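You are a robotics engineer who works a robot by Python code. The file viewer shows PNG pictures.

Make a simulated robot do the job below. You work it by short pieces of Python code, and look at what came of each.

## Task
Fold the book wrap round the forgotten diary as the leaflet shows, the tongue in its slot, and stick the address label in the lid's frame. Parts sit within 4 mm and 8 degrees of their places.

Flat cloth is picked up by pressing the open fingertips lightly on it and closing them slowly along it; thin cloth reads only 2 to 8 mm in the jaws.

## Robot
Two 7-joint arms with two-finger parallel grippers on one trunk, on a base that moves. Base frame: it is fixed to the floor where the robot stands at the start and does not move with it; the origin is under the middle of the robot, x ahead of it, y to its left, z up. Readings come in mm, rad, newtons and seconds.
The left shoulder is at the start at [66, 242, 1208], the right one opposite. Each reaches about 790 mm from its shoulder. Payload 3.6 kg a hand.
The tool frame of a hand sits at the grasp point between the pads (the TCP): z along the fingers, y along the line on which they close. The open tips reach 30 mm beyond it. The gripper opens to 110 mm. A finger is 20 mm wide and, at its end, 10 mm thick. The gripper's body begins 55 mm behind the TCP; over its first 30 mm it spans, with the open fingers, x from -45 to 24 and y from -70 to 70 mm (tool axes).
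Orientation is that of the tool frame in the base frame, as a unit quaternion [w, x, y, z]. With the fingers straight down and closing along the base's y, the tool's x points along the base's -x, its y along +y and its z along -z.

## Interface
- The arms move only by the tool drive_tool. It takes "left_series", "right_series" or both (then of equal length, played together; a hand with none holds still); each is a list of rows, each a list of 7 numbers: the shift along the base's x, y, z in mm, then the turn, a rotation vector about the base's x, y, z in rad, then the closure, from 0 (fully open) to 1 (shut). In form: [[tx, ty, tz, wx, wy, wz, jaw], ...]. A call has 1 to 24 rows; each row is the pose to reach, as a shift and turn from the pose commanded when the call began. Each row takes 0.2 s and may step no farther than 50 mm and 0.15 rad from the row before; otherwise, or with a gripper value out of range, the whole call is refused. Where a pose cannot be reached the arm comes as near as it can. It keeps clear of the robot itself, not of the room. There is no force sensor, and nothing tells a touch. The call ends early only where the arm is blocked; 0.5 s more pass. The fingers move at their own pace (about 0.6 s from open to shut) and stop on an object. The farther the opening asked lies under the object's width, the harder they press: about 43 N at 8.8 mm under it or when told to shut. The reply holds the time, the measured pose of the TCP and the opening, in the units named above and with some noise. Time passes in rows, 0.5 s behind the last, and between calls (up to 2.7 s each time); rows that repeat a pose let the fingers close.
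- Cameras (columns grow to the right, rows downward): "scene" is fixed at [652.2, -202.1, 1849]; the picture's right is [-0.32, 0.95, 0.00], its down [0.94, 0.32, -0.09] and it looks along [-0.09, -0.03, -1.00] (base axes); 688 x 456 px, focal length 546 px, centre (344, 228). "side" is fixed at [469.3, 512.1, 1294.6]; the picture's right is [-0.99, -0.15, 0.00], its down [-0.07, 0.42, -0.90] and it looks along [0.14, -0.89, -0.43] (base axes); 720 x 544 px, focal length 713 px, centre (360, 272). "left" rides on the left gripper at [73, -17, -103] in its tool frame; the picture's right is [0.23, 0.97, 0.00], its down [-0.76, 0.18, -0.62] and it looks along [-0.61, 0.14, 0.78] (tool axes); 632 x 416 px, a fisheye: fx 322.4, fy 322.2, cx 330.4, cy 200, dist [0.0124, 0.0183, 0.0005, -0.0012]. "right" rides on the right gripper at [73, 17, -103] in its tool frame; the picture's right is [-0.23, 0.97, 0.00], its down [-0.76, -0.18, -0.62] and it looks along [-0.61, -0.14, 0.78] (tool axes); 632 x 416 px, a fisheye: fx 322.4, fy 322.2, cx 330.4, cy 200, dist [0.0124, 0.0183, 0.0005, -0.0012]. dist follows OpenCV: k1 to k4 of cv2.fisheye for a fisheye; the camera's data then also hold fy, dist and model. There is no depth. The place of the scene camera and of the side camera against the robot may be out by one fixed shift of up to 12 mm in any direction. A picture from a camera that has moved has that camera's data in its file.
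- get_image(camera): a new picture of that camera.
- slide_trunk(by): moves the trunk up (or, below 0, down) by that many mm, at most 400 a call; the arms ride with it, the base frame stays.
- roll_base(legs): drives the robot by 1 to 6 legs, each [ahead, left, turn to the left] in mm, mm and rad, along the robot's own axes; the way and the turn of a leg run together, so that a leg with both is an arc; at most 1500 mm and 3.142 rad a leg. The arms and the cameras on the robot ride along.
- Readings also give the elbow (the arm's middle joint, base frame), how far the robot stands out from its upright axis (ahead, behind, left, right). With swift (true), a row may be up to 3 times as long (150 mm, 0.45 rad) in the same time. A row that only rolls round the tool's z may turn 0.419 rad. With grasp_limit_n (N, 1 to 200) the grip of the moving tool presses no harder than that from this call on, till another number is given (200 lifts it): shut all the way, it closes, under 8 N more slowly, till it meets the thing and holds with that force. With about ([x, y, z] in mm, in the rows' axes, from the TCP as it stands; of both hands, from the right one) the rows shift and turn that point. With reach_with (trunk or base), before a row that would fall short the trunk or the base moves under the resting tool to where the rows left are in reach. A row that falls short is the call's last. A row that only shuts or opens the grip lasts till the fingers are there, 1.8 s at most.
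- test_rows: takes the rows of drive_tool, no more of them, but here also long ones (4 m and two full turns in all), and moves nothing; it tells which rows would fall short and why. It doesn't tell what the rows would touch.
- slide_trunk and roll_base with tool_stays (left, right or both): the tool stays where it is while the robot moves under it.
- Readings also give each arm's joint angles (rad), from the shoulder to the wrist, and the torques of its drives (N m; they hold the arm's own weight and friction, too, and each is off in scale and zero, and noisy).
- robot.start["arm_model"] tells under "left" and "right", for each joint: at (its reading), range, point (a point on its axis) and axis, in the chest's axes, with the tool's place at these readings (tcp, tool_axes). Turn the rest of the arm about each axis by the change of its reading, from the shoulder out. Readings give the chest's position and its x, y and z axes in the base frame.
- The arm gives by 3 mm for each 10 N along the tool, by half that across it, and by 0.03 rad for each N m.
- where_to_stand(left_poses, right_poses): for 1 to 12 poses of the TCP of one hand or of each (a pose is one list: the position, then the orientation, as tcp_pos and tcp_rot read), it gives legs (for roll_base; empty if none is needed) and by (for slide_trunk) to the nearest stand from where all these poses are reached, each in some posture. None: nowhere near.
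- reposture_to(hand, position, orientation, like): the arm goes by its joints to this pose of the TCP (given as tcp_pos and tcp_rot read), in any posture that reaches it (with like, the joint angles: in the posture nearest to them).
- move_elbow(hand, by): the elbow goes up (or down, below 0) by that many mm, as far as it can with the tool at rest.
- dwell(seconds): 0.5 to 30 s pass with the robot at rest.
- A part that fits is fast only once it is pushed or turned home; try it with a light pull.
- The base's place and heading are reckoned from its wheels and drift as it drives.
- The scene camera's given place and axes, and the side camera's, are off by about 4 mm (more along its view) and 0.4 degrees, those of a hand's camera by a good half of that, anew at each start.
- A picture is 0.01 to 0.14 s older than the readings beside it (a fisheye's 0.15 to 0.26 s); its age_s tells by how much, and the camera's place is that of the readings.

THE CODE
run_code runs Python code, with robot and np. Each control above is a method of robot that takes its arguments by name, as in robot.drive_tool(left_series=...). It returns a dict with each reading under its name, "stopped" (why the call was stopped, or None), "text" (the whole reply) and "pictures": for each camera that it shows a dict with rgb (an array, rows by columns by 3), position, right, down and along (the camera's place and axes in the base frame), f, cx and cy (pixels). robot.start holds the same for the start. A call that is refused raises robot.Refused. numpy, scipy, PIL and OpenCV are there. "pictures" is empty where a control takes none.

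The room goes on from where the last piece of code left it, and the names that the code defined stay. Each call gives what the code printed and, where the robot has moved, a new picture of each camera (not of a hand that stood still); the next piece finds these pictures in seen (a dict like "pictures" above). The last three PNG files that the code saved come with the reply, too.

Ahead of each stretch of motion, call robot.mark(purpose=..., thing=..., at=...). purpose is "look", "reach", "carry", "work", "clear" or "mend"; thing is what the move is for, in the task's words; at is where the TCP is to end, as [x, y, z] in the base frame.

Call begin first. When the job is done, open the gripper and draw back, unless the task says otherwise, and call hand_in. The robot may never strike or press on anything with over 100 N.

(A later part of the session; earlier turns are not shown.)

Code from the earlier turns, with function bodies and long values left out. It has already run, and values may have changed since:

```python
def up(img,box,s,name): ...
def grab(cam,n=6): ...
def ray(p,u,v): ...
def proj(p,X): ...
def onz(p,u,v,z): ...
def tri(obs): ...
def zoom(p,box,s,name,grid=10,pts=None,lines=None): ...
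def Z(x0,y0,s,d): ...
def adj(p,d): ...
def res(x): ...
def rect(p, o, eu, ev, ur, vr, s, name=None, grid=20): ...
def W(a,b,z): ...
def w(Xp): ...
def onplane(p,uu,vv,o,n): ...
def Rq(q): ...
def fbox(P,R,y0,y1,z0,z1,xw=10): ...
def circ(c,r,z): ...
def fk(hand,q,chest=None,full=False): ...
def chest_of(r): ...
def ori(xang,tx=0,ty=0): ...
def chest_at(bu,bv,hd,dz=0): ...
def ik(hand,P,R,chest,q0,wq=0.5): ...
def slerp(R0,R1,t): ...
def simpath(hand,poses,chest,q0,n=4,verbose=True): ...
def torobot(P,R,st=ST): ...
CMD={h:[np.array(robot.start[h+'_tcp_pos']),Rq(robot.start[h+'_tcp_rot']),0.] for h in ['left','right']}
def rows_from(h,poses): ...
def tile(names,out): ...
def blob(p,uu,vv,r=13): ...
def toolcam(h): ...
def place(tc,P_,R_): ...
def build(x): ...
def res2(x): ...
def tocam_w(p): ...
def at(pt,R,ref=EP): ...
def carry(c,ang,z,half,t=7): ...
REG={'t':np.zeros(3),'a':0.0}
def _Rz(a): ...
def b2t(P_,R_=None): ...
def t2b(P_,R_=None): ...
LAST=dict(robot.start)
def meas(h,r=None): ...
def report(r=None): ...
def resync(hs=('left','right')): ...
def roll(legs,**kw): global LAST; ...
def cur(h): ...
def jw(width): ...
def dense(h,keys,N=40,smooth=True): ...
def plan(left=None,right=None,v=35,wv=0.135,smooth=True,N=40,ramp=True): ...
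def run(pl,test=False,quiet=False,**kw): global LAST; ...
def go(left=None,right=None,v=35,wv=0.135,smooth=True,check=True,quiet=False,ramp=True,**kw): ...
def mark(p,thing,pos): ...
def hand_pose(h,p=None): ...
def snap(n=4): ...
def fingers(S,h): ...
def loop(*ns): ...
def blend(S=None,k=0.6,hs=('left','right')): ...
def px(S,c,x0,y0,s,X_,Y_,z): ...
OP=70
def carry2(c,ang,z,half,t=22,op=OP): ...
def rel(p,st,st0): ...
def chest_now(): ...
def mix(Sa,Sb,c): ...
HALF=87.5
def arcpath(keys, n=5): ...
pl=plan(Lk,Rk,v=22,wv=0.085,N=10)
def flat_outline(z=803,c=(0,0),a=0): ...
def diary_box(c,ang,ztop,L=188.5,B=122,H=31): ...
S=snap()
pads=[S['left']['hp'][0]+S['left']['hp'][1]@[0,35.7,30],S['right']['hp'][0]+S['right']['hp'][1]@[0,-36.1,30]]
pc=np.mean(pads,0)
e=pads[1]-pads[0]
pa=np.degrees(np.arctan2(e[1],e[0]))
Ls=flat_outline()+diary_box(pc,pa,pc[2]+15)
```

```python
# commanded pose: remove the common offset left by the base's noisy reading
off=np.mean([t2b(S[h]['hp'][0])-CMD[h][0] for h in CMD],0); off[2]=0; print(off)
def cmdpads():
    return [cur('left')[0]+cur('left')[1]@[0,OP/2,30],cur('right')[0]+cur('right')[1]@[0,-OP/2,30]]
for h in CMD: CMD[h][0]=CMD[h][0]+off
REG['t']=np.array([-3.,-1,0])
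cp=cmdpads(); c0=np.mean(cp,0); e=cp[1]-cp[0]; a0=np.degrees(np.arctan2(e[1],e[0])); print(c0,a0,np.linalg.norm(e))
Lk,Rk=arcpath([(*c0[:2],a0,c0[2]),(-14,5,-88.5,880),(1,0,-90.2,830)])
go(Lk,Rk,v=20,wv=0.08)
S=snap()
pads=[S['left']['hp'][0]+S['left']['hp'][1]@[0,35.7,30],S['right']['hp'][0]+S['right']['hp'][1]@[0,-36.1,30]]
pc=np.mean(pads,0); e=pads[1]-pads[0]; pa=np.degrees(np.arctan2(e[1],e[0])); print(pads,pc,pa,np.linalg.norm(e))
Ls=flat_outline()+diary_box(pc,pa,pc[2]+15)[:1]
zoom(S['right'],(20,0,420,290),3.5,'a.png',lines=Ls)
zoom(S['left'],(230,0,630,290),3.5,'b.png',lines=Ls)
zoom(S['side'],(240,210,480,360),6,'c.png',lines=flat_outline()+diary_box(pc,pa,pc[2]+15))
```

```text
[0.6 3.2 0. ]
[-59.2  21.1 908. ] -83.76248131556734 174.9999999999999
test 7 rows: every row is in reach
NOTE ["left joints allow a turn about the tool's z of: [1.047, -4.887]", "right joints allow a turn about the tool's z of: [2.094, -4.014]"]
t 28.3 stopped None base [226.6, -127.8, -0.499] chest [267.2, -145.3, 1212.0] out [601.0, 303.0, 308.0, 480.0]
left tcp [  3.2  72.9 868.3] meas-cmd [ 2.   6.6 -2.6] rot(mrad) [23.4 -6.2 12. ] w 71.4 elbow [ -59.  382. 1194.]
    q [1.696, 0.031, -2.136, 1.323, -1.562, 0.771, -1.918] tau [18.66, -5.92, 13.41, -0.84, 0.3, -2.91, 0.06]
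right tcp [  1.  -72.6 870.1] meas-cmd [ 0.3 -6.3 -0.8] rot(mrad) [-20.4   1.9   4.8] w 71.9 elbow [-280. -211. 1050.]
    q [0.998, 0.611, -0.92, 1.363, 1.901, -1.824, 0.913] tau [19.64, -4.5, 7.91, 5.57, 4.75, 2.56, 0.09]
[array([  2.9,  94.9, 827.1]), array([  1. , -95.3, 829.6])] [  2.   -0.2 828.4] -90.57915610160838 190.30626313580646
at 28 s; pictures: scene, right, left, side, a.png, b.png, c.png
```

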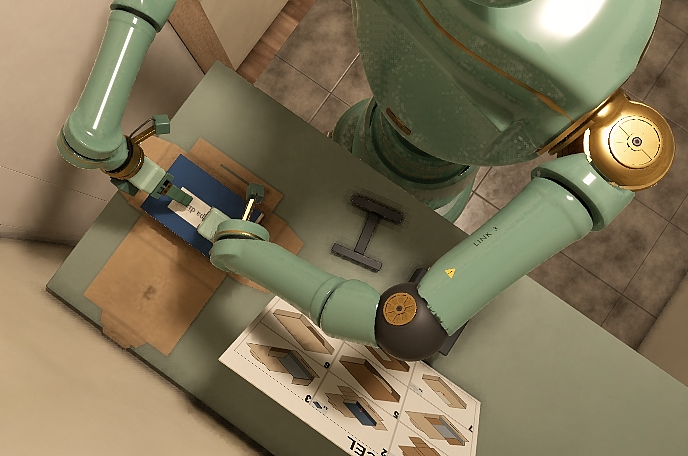

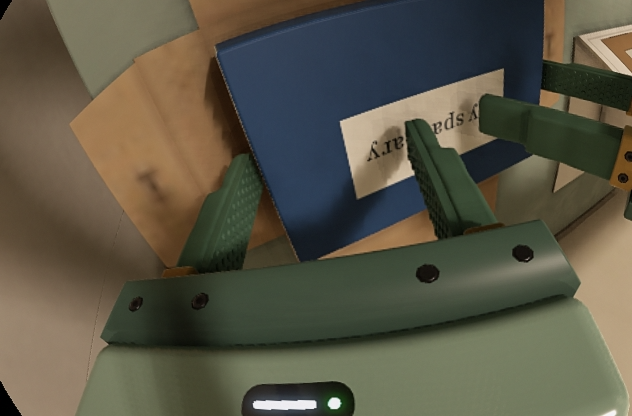

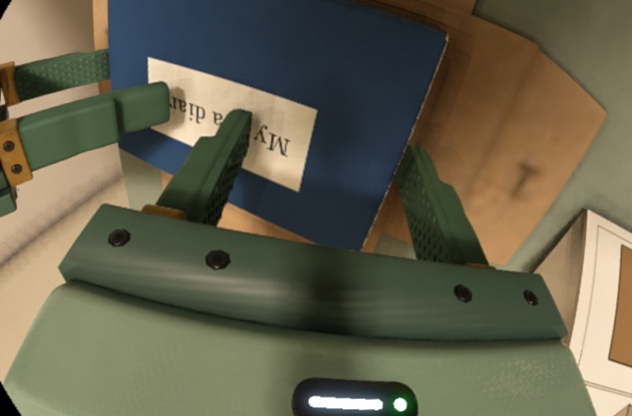

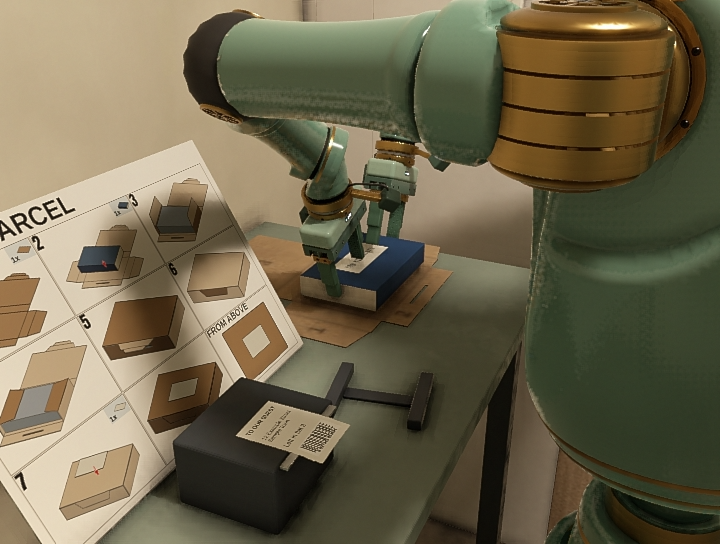

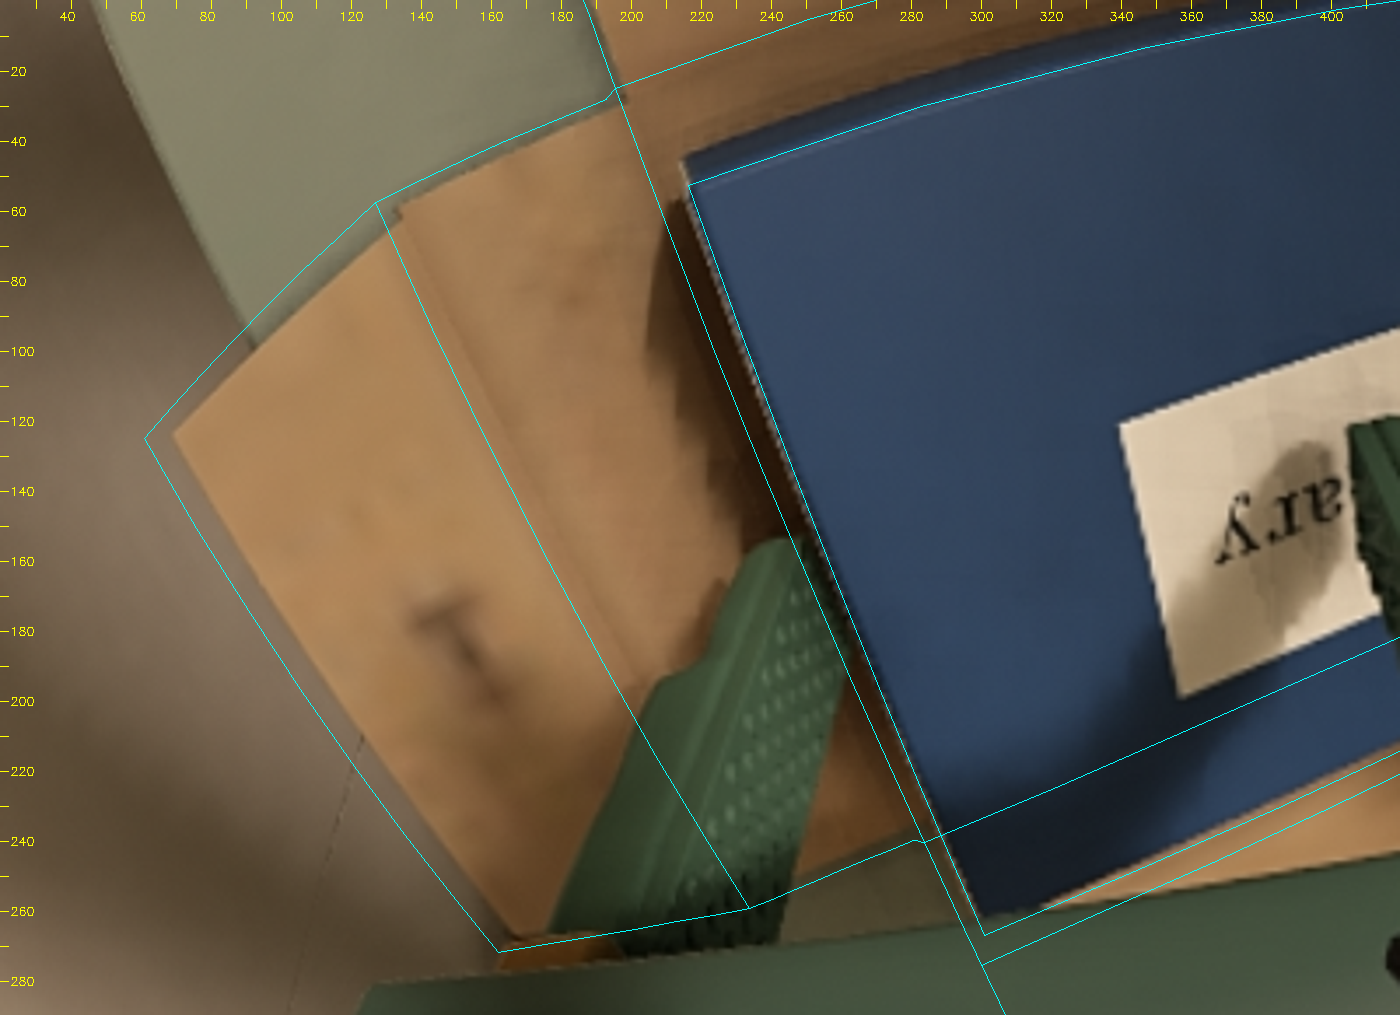

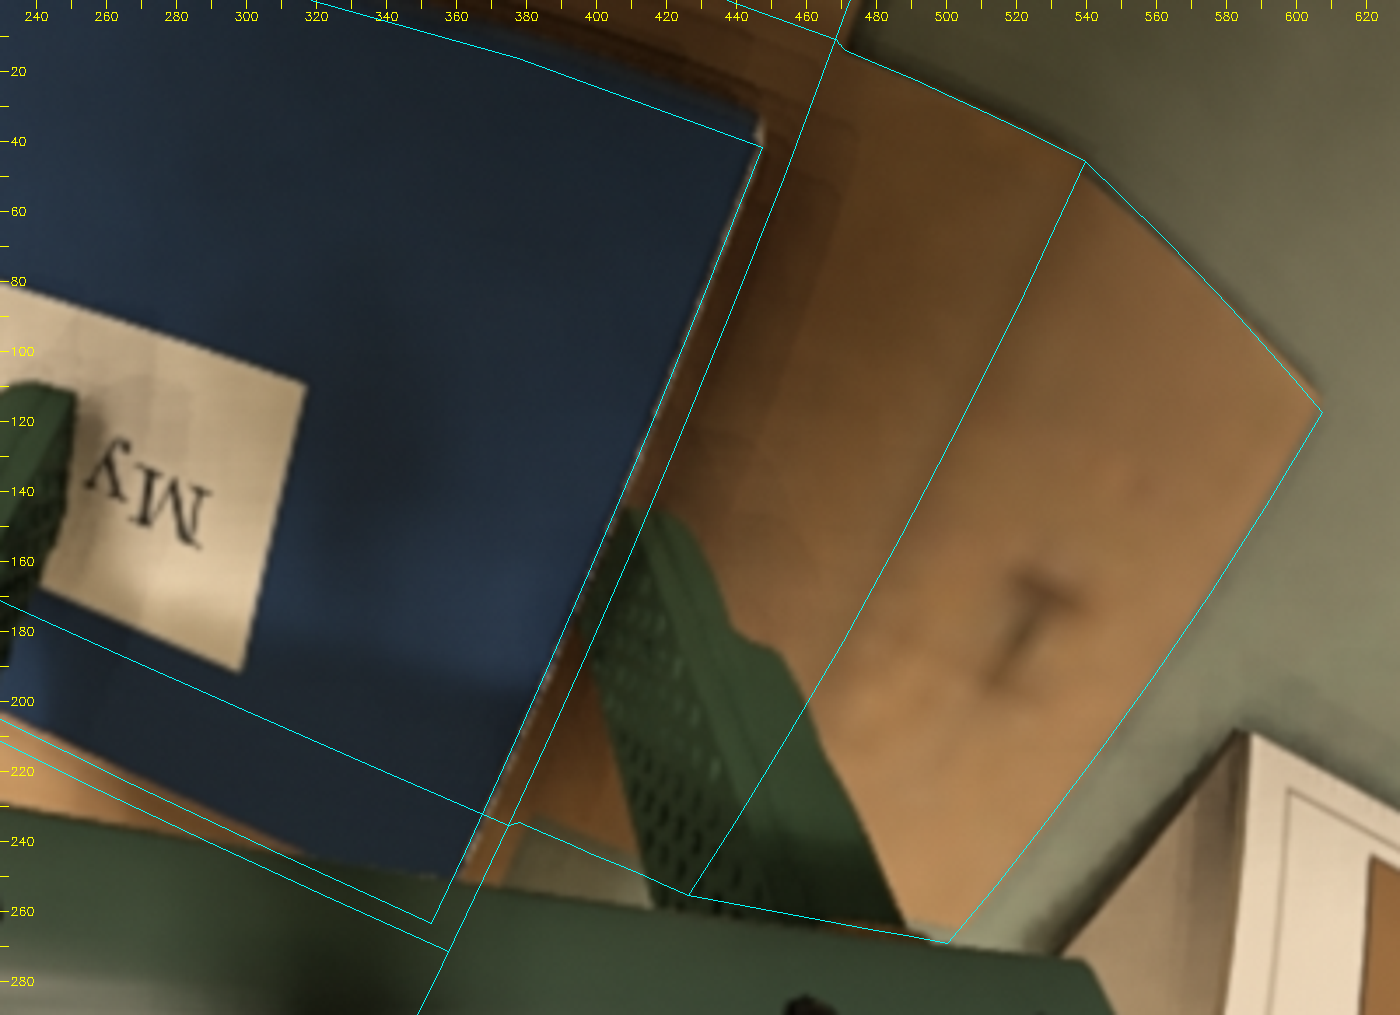

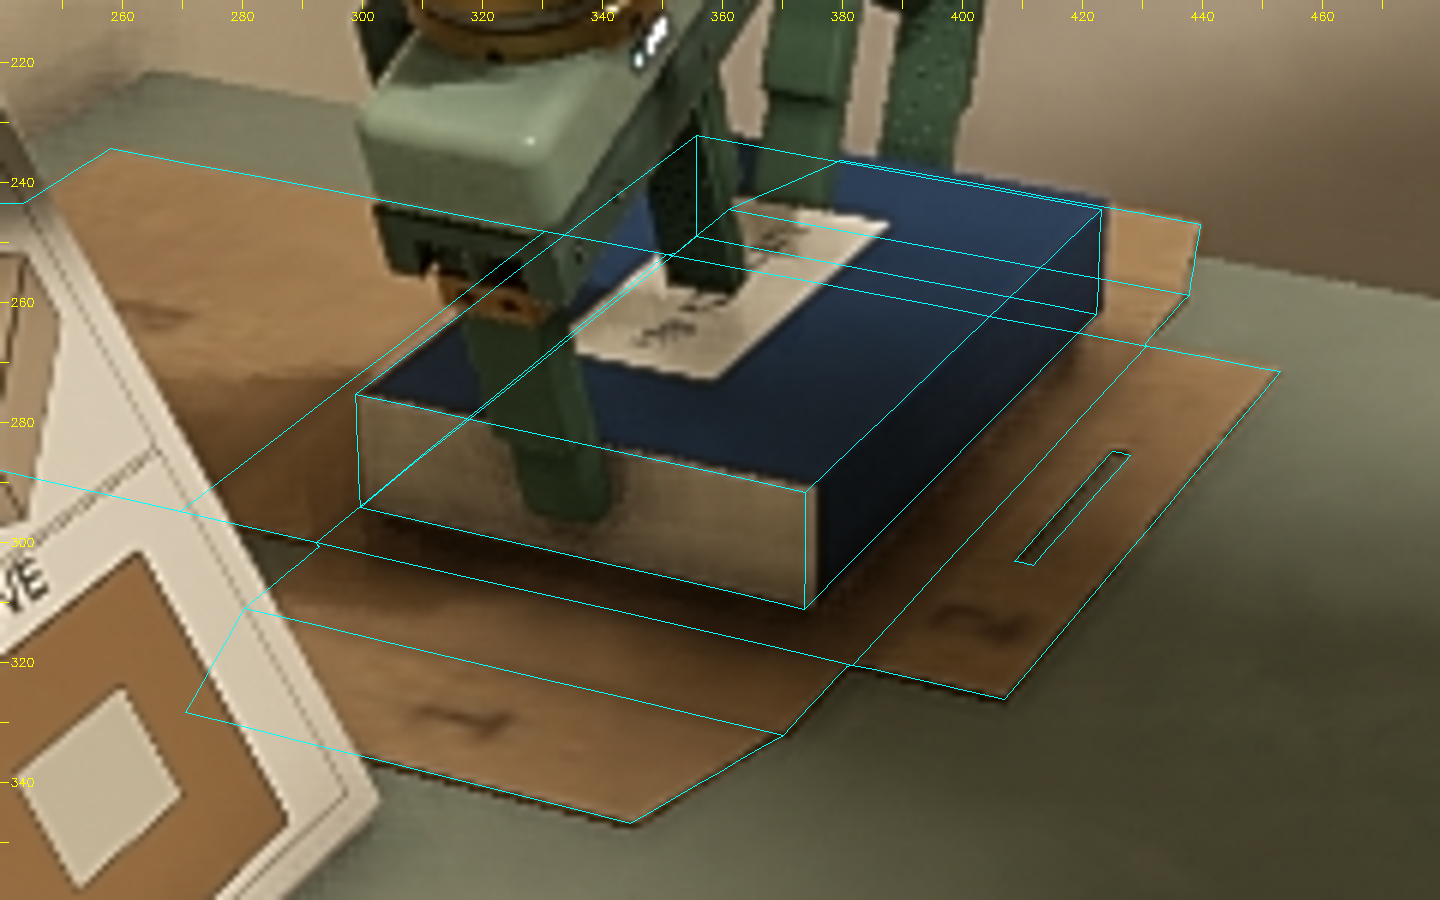

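```python
for zw in (803,800):
    print('zw',zw)
    for n,p in dict(RF=(628,100),crease=(398,207),tip=(172,434)).items(): print('R',n,px(S,'right',20,0,3.5,*p,zw))
    for n,p in dict(LF=(845,48),crease=(1087,168),tip=(1324,400),tipB=(948,944),LB=(520,828)).items(): print('L',n,px(S,'left',230,0,3.5,*p,zw))
print('diary R bottom',px(S,'right',20,0,3.5,682,160,813),'top',px(S,'right',20,0,3.5,690,190,844),'back edge',px(S,'right',20,0,3.5,1250,812,844),'end',px(S,'right',20,0,3.5,979,912,844))
print('diary L bottom',px(S,'left',230,0,3.5,762,116,812),'top',px(S,'left',230,0,3.5,761,145,843),'back edge',px(S,'left',230,0,3.5,150,785,843),'end',px(S,'left',230,0,3.5,460,878,843))
print('plate',tri([(S['right'],339.2,120.5),(S['left'],147.5,57.5)]),tri([(S['right'],504,68.5),(S['left'],317.3,109.6)]))
print(S['right']['position'],S['left']['position'])
```

```text
zw 803
R RF [-70.4 -98.2 803. ]
R crease [ -69.6 -133.7  803. ]
R tip [ -55.8 -181.3  803. ]
L LF [-72.  100.9 803. ]
L crease [-71.  137.2 803. ]
L tip [-59.2 185.3 803. ]
L tipB [ 57.8 186.3 803. ]
L LB [ 73.  101.6 803. ]
zw 800
R RF [-70.3 -98.3 800. ]
R crease [ -69.5 -134.5  800. ]
R tip [ -55.5 -182.9  800. ]
L LF [-72.1 101.  800. ]
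L crease [-71. 138. 800.]
L tip [-59.1 187.  800. ]
L tipB [ 60.1 188.  800. ]
L LB [ 75.6 101.8 800. ]
diary R bottom [-60.3 -93.8 813. ] top [-59.4 -93.8 844. ] back edge [ 60.1 -46.4 844. ] end [ 55.9 -94.2 844. ]
diary L bottom [-59.4  93.7 812. ] top [-58.2  94.5 843. ] back edge [ 62.1  42.7 843. ] end [ 52.4  94.6 843. ]
plate (array([-12.6, -53.1, 841.8]), [array([0.5, 1.5]), array([ 0.4, -1.2])]) (array([-12.6,  53.4, 841.3]), [array([0. , 0.1]), array([ 0. , -0.1])])
[-73.5 -92.1 971.4] [-67.9  93.2 966. ]
at 28 s; pictures: none, as the robot has not moved
```

```python
Sa=S
a=carry2((1.8,0.7),-89.5,823,HALF); b=carry2((1.8,0.7),-89.5,817.5,HALF); c=carry2((1.8,0.7),-89.5,817.5,99)
go([a[0],b[0]],[a[1],b[1]],v=[5,4],check=False)
S=snap()
zoom(mix(Sa,S,'side'),(260,220,460,340),6,'a.png')
zoom(mix(Sa,S,'left'),(230,0,630,290),3,'b.png')
```

```text
NOTE ["left joints allow a turn about the tool's z of: [1.047, -4.887]", "right joints allow a turn about the tool's z of: [2.269, -3.84]"]
t 29.3 stopped None base [226.6, -127.9, -0.499] chest [267.4, -144.9, 1210.9] out [602.0, 303.0, 308.0, 476.0]
left tcp [  1.1  72.6 861.2] meas-cmd [-0.2  5.7  2.8] rot(mrad) [25.8 -6.5  6.2] w 70.8 elbow [ -59.  381. 1188.]
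    q [1.681, 0.024, -2.145, 1.306, -1.571, 0.764, -1.911] tau [12.56, -5.31, 9.42, -0.19, 0.41, -2.13, 0.07]
right tcp [  1.1 -71.8 861.8] meas-cmd [-1.3 -6.2  3.4] rot(mrad) [-23.9  -3.9  -2.2] w 71.9 elbow [-279. -212. 1045.]
    q [0.988, 0.597, -0.918, 1.339, 1.873, -1.803, 0.881] tau [15.26, -5.22, 4.28, 5.0, 4.55, 2.07, 0.13]
at 29 s; pictures: scene, right, left, side, a.png, b.png
```

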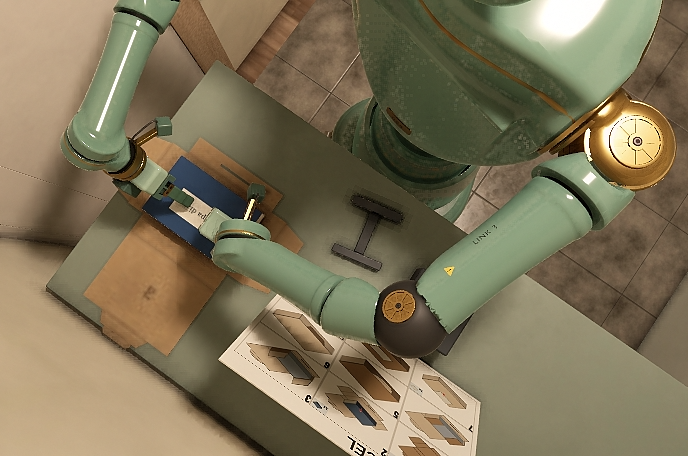

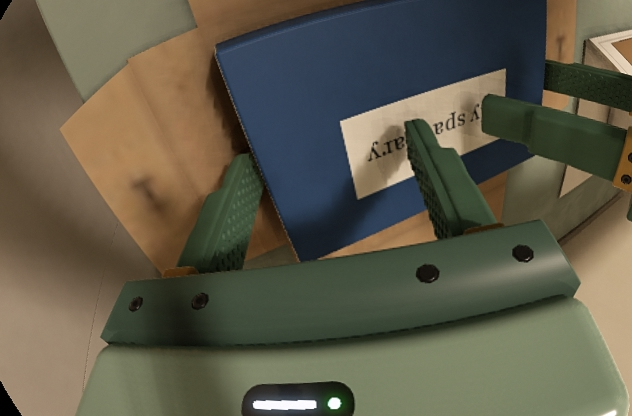

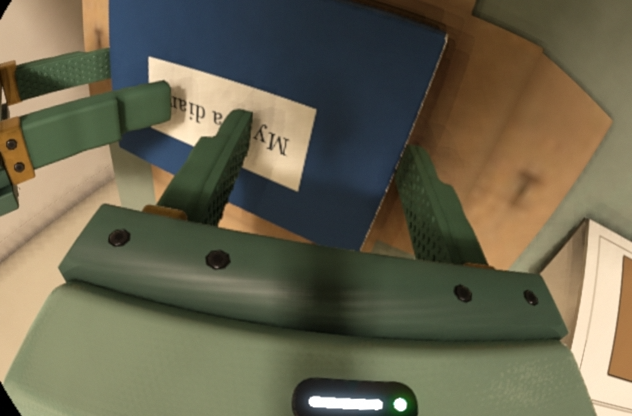

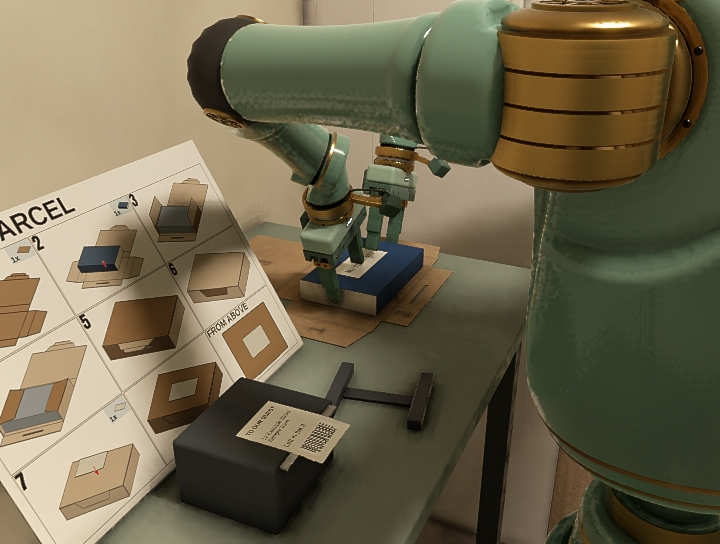

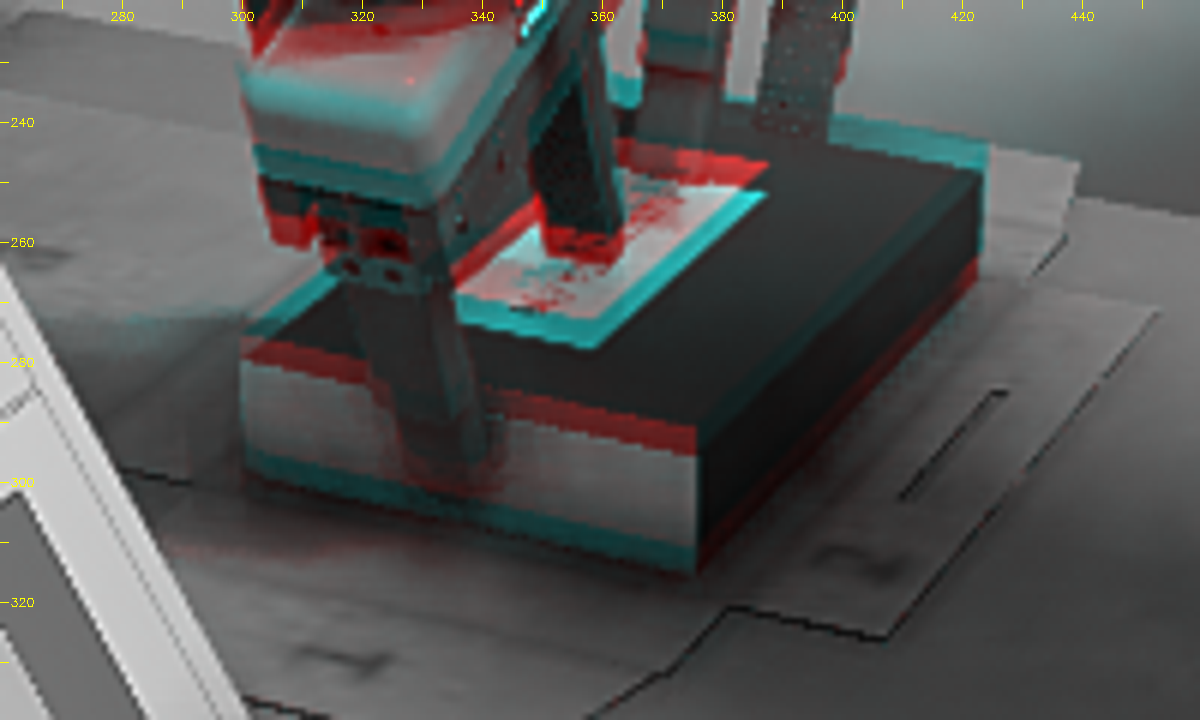

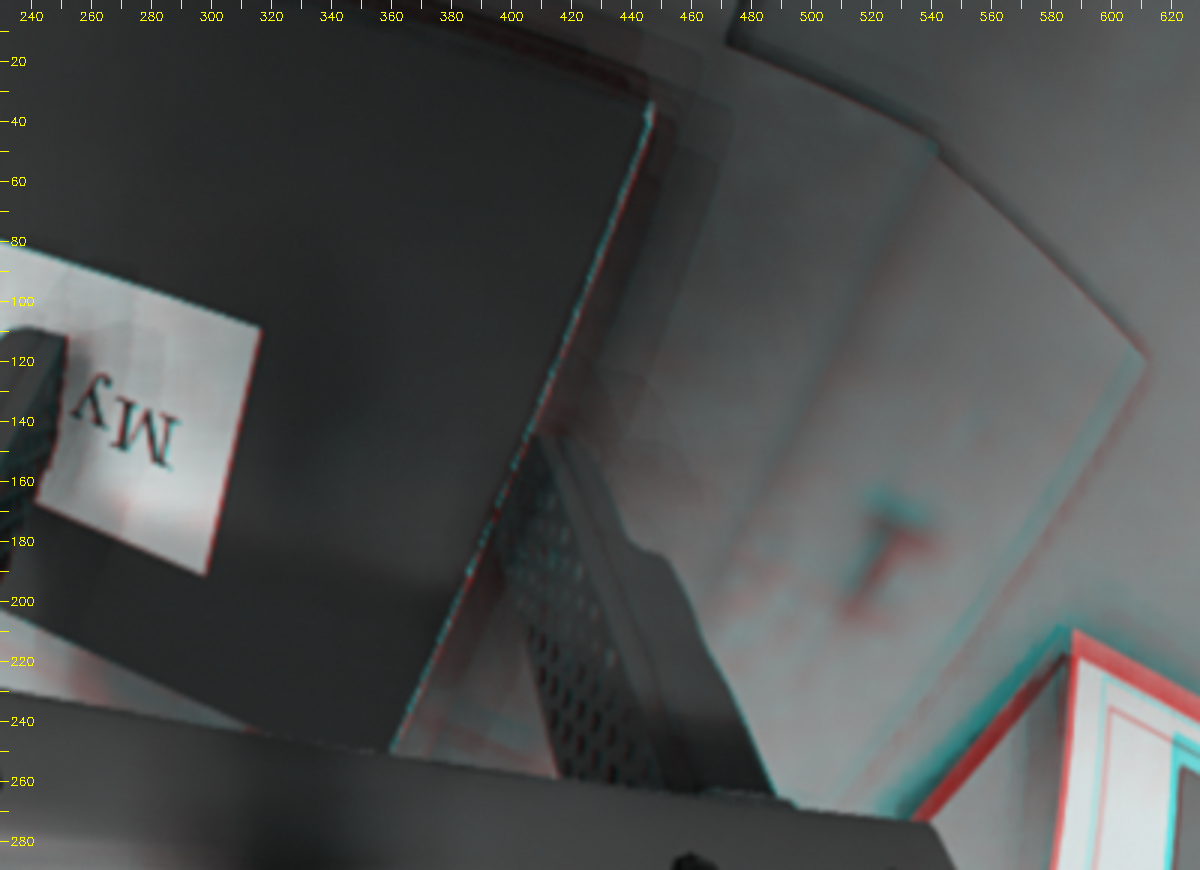

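```python
def enh(p,g=0.6):
    q=dict(p); q['rgb']=(255*(p['rgb']/255.)**g).astype(np.uint8); return q
zoom(enh(S['right']),(110,0,290,120),7,'a.png'); zoom(enh(S['left']),(390,0,570,120),7,'b.png')
zoom(S['side'],(270,220,460,340),7,'c.png',lines=flat_outline()[1:2]+diary_box((0.4,0),-90,834.5))
```

```text
at 29 s; pictures: a.png, b.png, c.png
```

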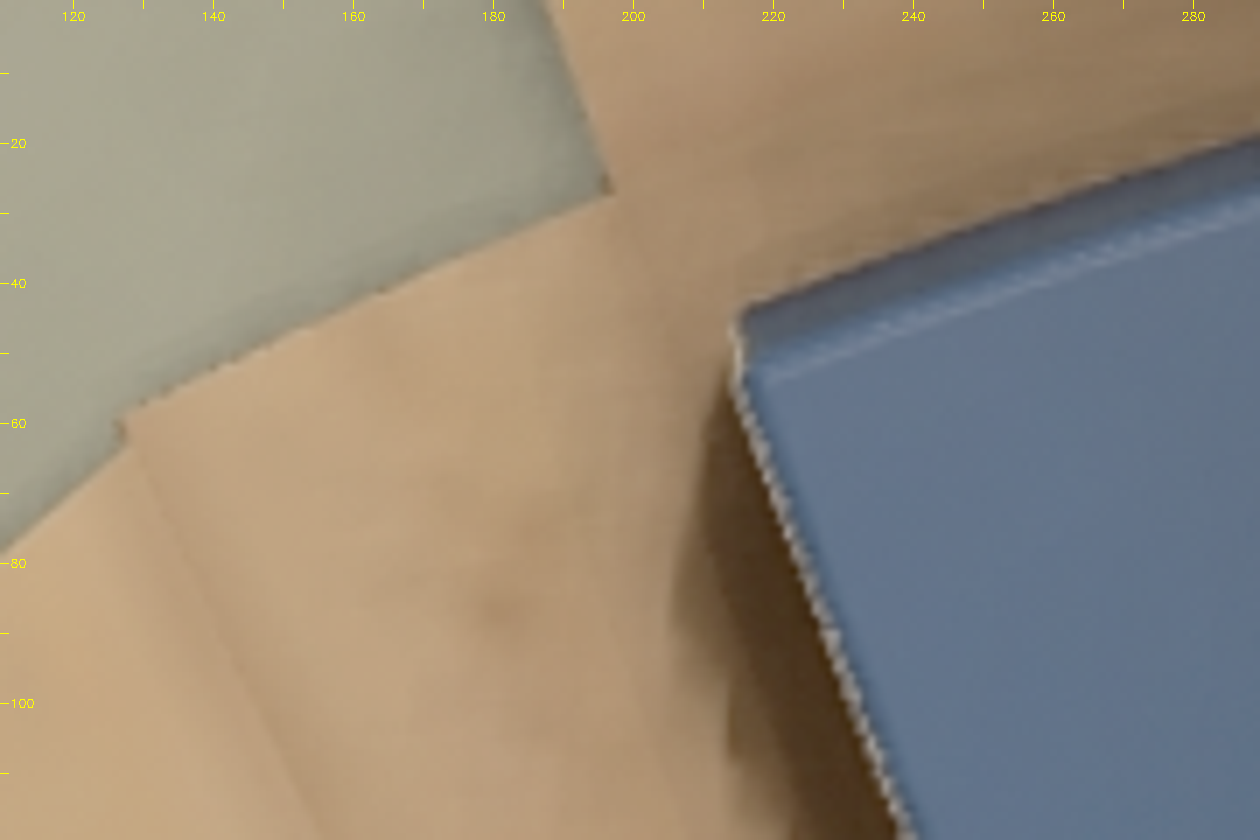

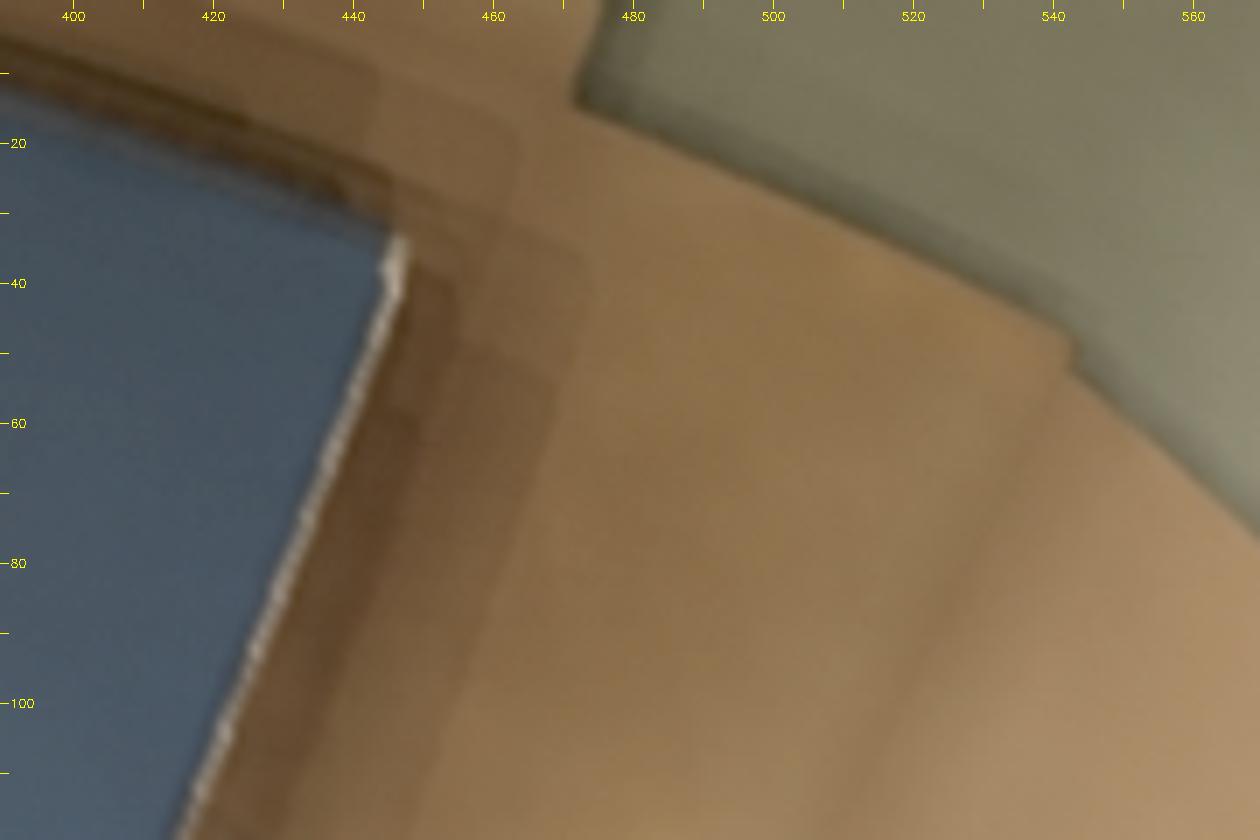

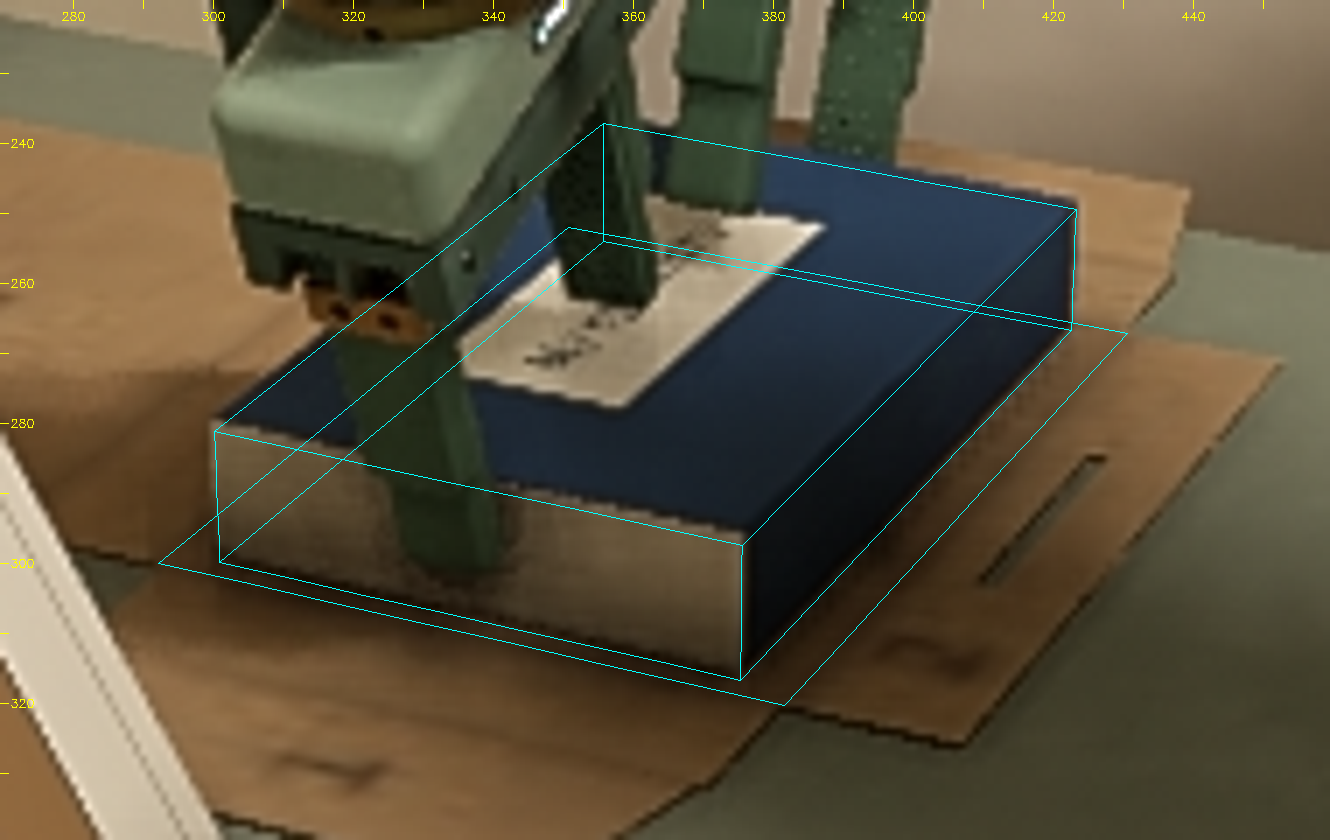

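```python
for z in (803.5,806):
    a_=px(S,'right',110,0,7,612,193,z); b_=px(S,'right',110,0,7,733,320,z); t_=px(S,'right',110,0,7,737,385,z+31); cr=px(S,'right',110,0,7,118,421,z); print('R notch',a_,'diary',b_-a_,t_-a_,'crease',cr-a_)
    a_=px(S,'left',390,0,7,575,103,z); b_=px(S,'left',390,0,7,404,233,z); t_=px(S,'left',390,0,7,400,295,z+31); cr=px(S,'left',390,0,7,1080,335,z); print('L notch',a_,'diary',b_-a_,t_-a_,'crease',cr-a_)
zoom(S['scene'],(110,120,310,300),6,'a.png',lines=flat_outline()[1:2]+diary_box((0.4,0),-90,835)[:1])
```

```text
R notch [-70.  -98.3 803.5] diary [11.   4.7  0. ] [11.7  4.2 31. ] crease [  0.7 -36.    0. ]
L notch [-73.2 101.  803.5] diary [12.3 -7.2  0. ] [13.7 -6.5 31. ] crease [-0.4 35.8  0. ]
R notch [-70.1 -98.2 806. ] diary [10.9  4.6  0. ] [11.4  4.1 31. ] crease [  0.7 -35.4   0. ]
L notch [-73.1 100.9 806. ] diary [12.1 -7.1  0. ] [13.5 -6.4 31. ] crease [-0.4 35.2  0. ]
at 29 s; pictures: a.png
```

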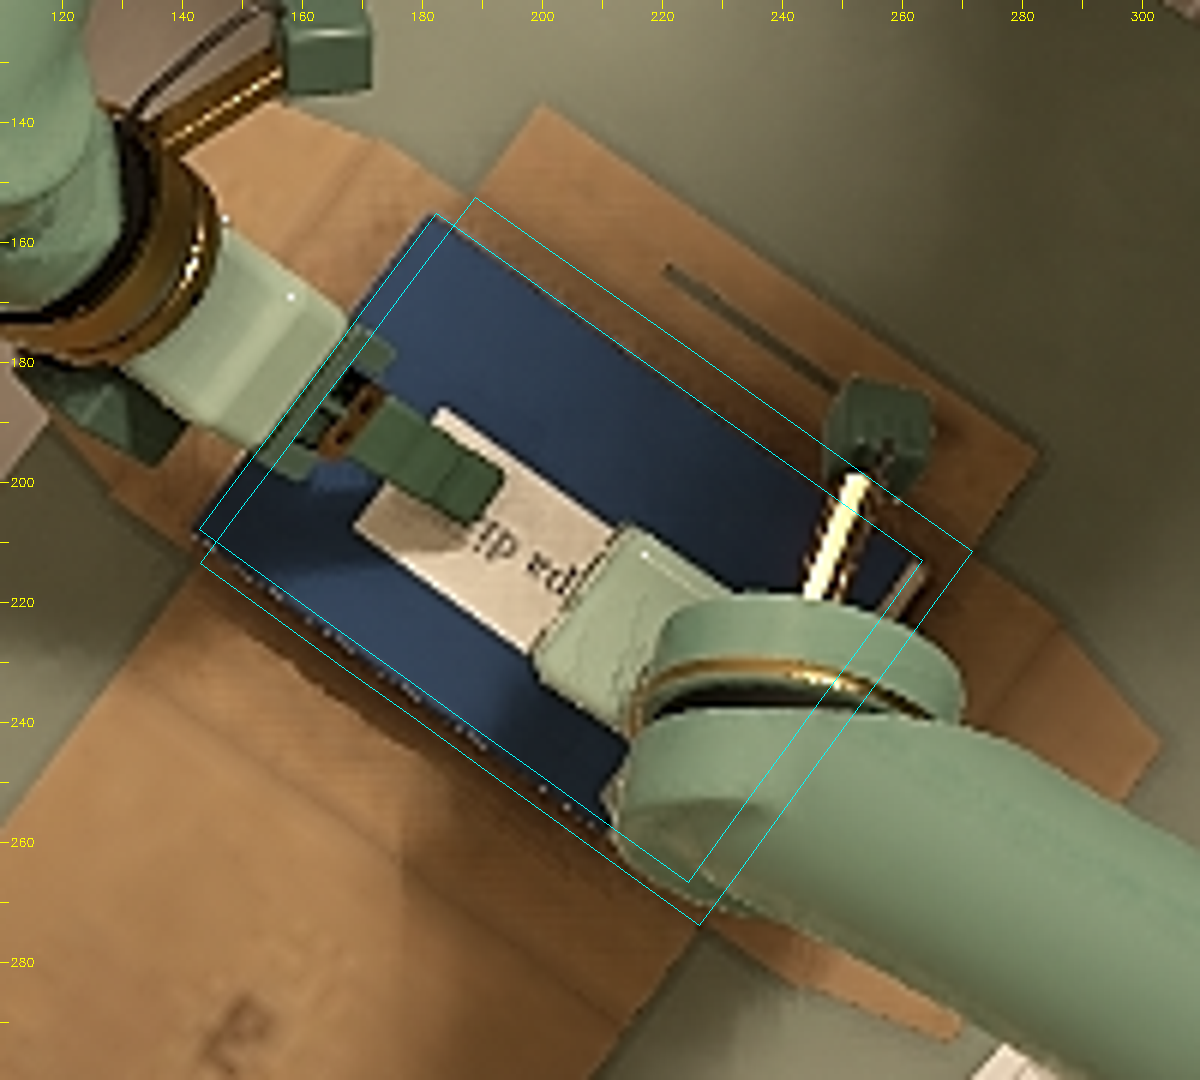

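```python
ZT=802.
def side(h,vv,hh,t,uu=-28,op=OP,tx=0):
    s=1 if h=='left' else -1
    return (*at((uu,s*vv,ZT+hh),ori(180,tx,-s*t),(0,s*op/2,30)),jw(op))
rel_=carry2((1.8,0.7),-89.5,820,100)
K={}
for i,h in enumerate(['left','right']):
    K[h]=[rel_[i],side(h,125,22,22,-6),side(h,178,22,20,-24),side(h,193,7,3 if h=='left' else 8)]
mark('reach','side flaps of the book wrap',K['left'][-1][0])
go(K['left'],K['right'],v=[8,22,30,14])
S=snap()
zoom(S['right'],(60,40,460,300),3.5,'a.png',lines=flat_outline()+fingers(S,'right'))
zoom(S['left'],(160,40,560,300),3.5,'b.png',lines=flat_outline()+fingers(S,'left'))
zoom(S['side'],(250,210,490,370),6,'c.png',lines=fingers(S,'left')+fingers(S,'right'))
```

```text
test 8 rows: every row is in reach
NOTE ["left joints allow a turn about the tool's z of: [1.222, -5.411]", "right joints allow a turn about the tool's z of: [2.094, -3.84]"]
t 31.4 stopped None base [226.6, -127.8, -0.499] chest [268.3, -145.4, 1210.0] out [583.0, 303.0, 310.0, 512.0]
left tcp [-29.3 161.3 840.2] meas-cmd [-1.3  1.6 -0.6] rot(mrad) [-1.6 -3.7  5.9] w 70.7 elbow [ -56.  393. 1215.]
    q [1.784, 0.054, -2.295, 1.527, -1.679, 0.941, -1.787] tau [15.79, -0.08, 6.37, -1.26, 0.04, -0.08, -0.08]
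right tcp [ -29. -161.  846.] meas-cmd [-1.   1.5  2.4] rot(mrad) [-1.7 -2.3  0.9] w 70.6 elbow [-313. -240. 1052.]
    q [0.939, 0.74, -0.911, 1.398, 1.747, -1.843, 0.848] tau [18.72, 4.09, 8.38, 2.1, 0.1, 0.17, -0.02]
at 31 s; pictures: scene, right, left, side, a.png, b.png, c.png
```

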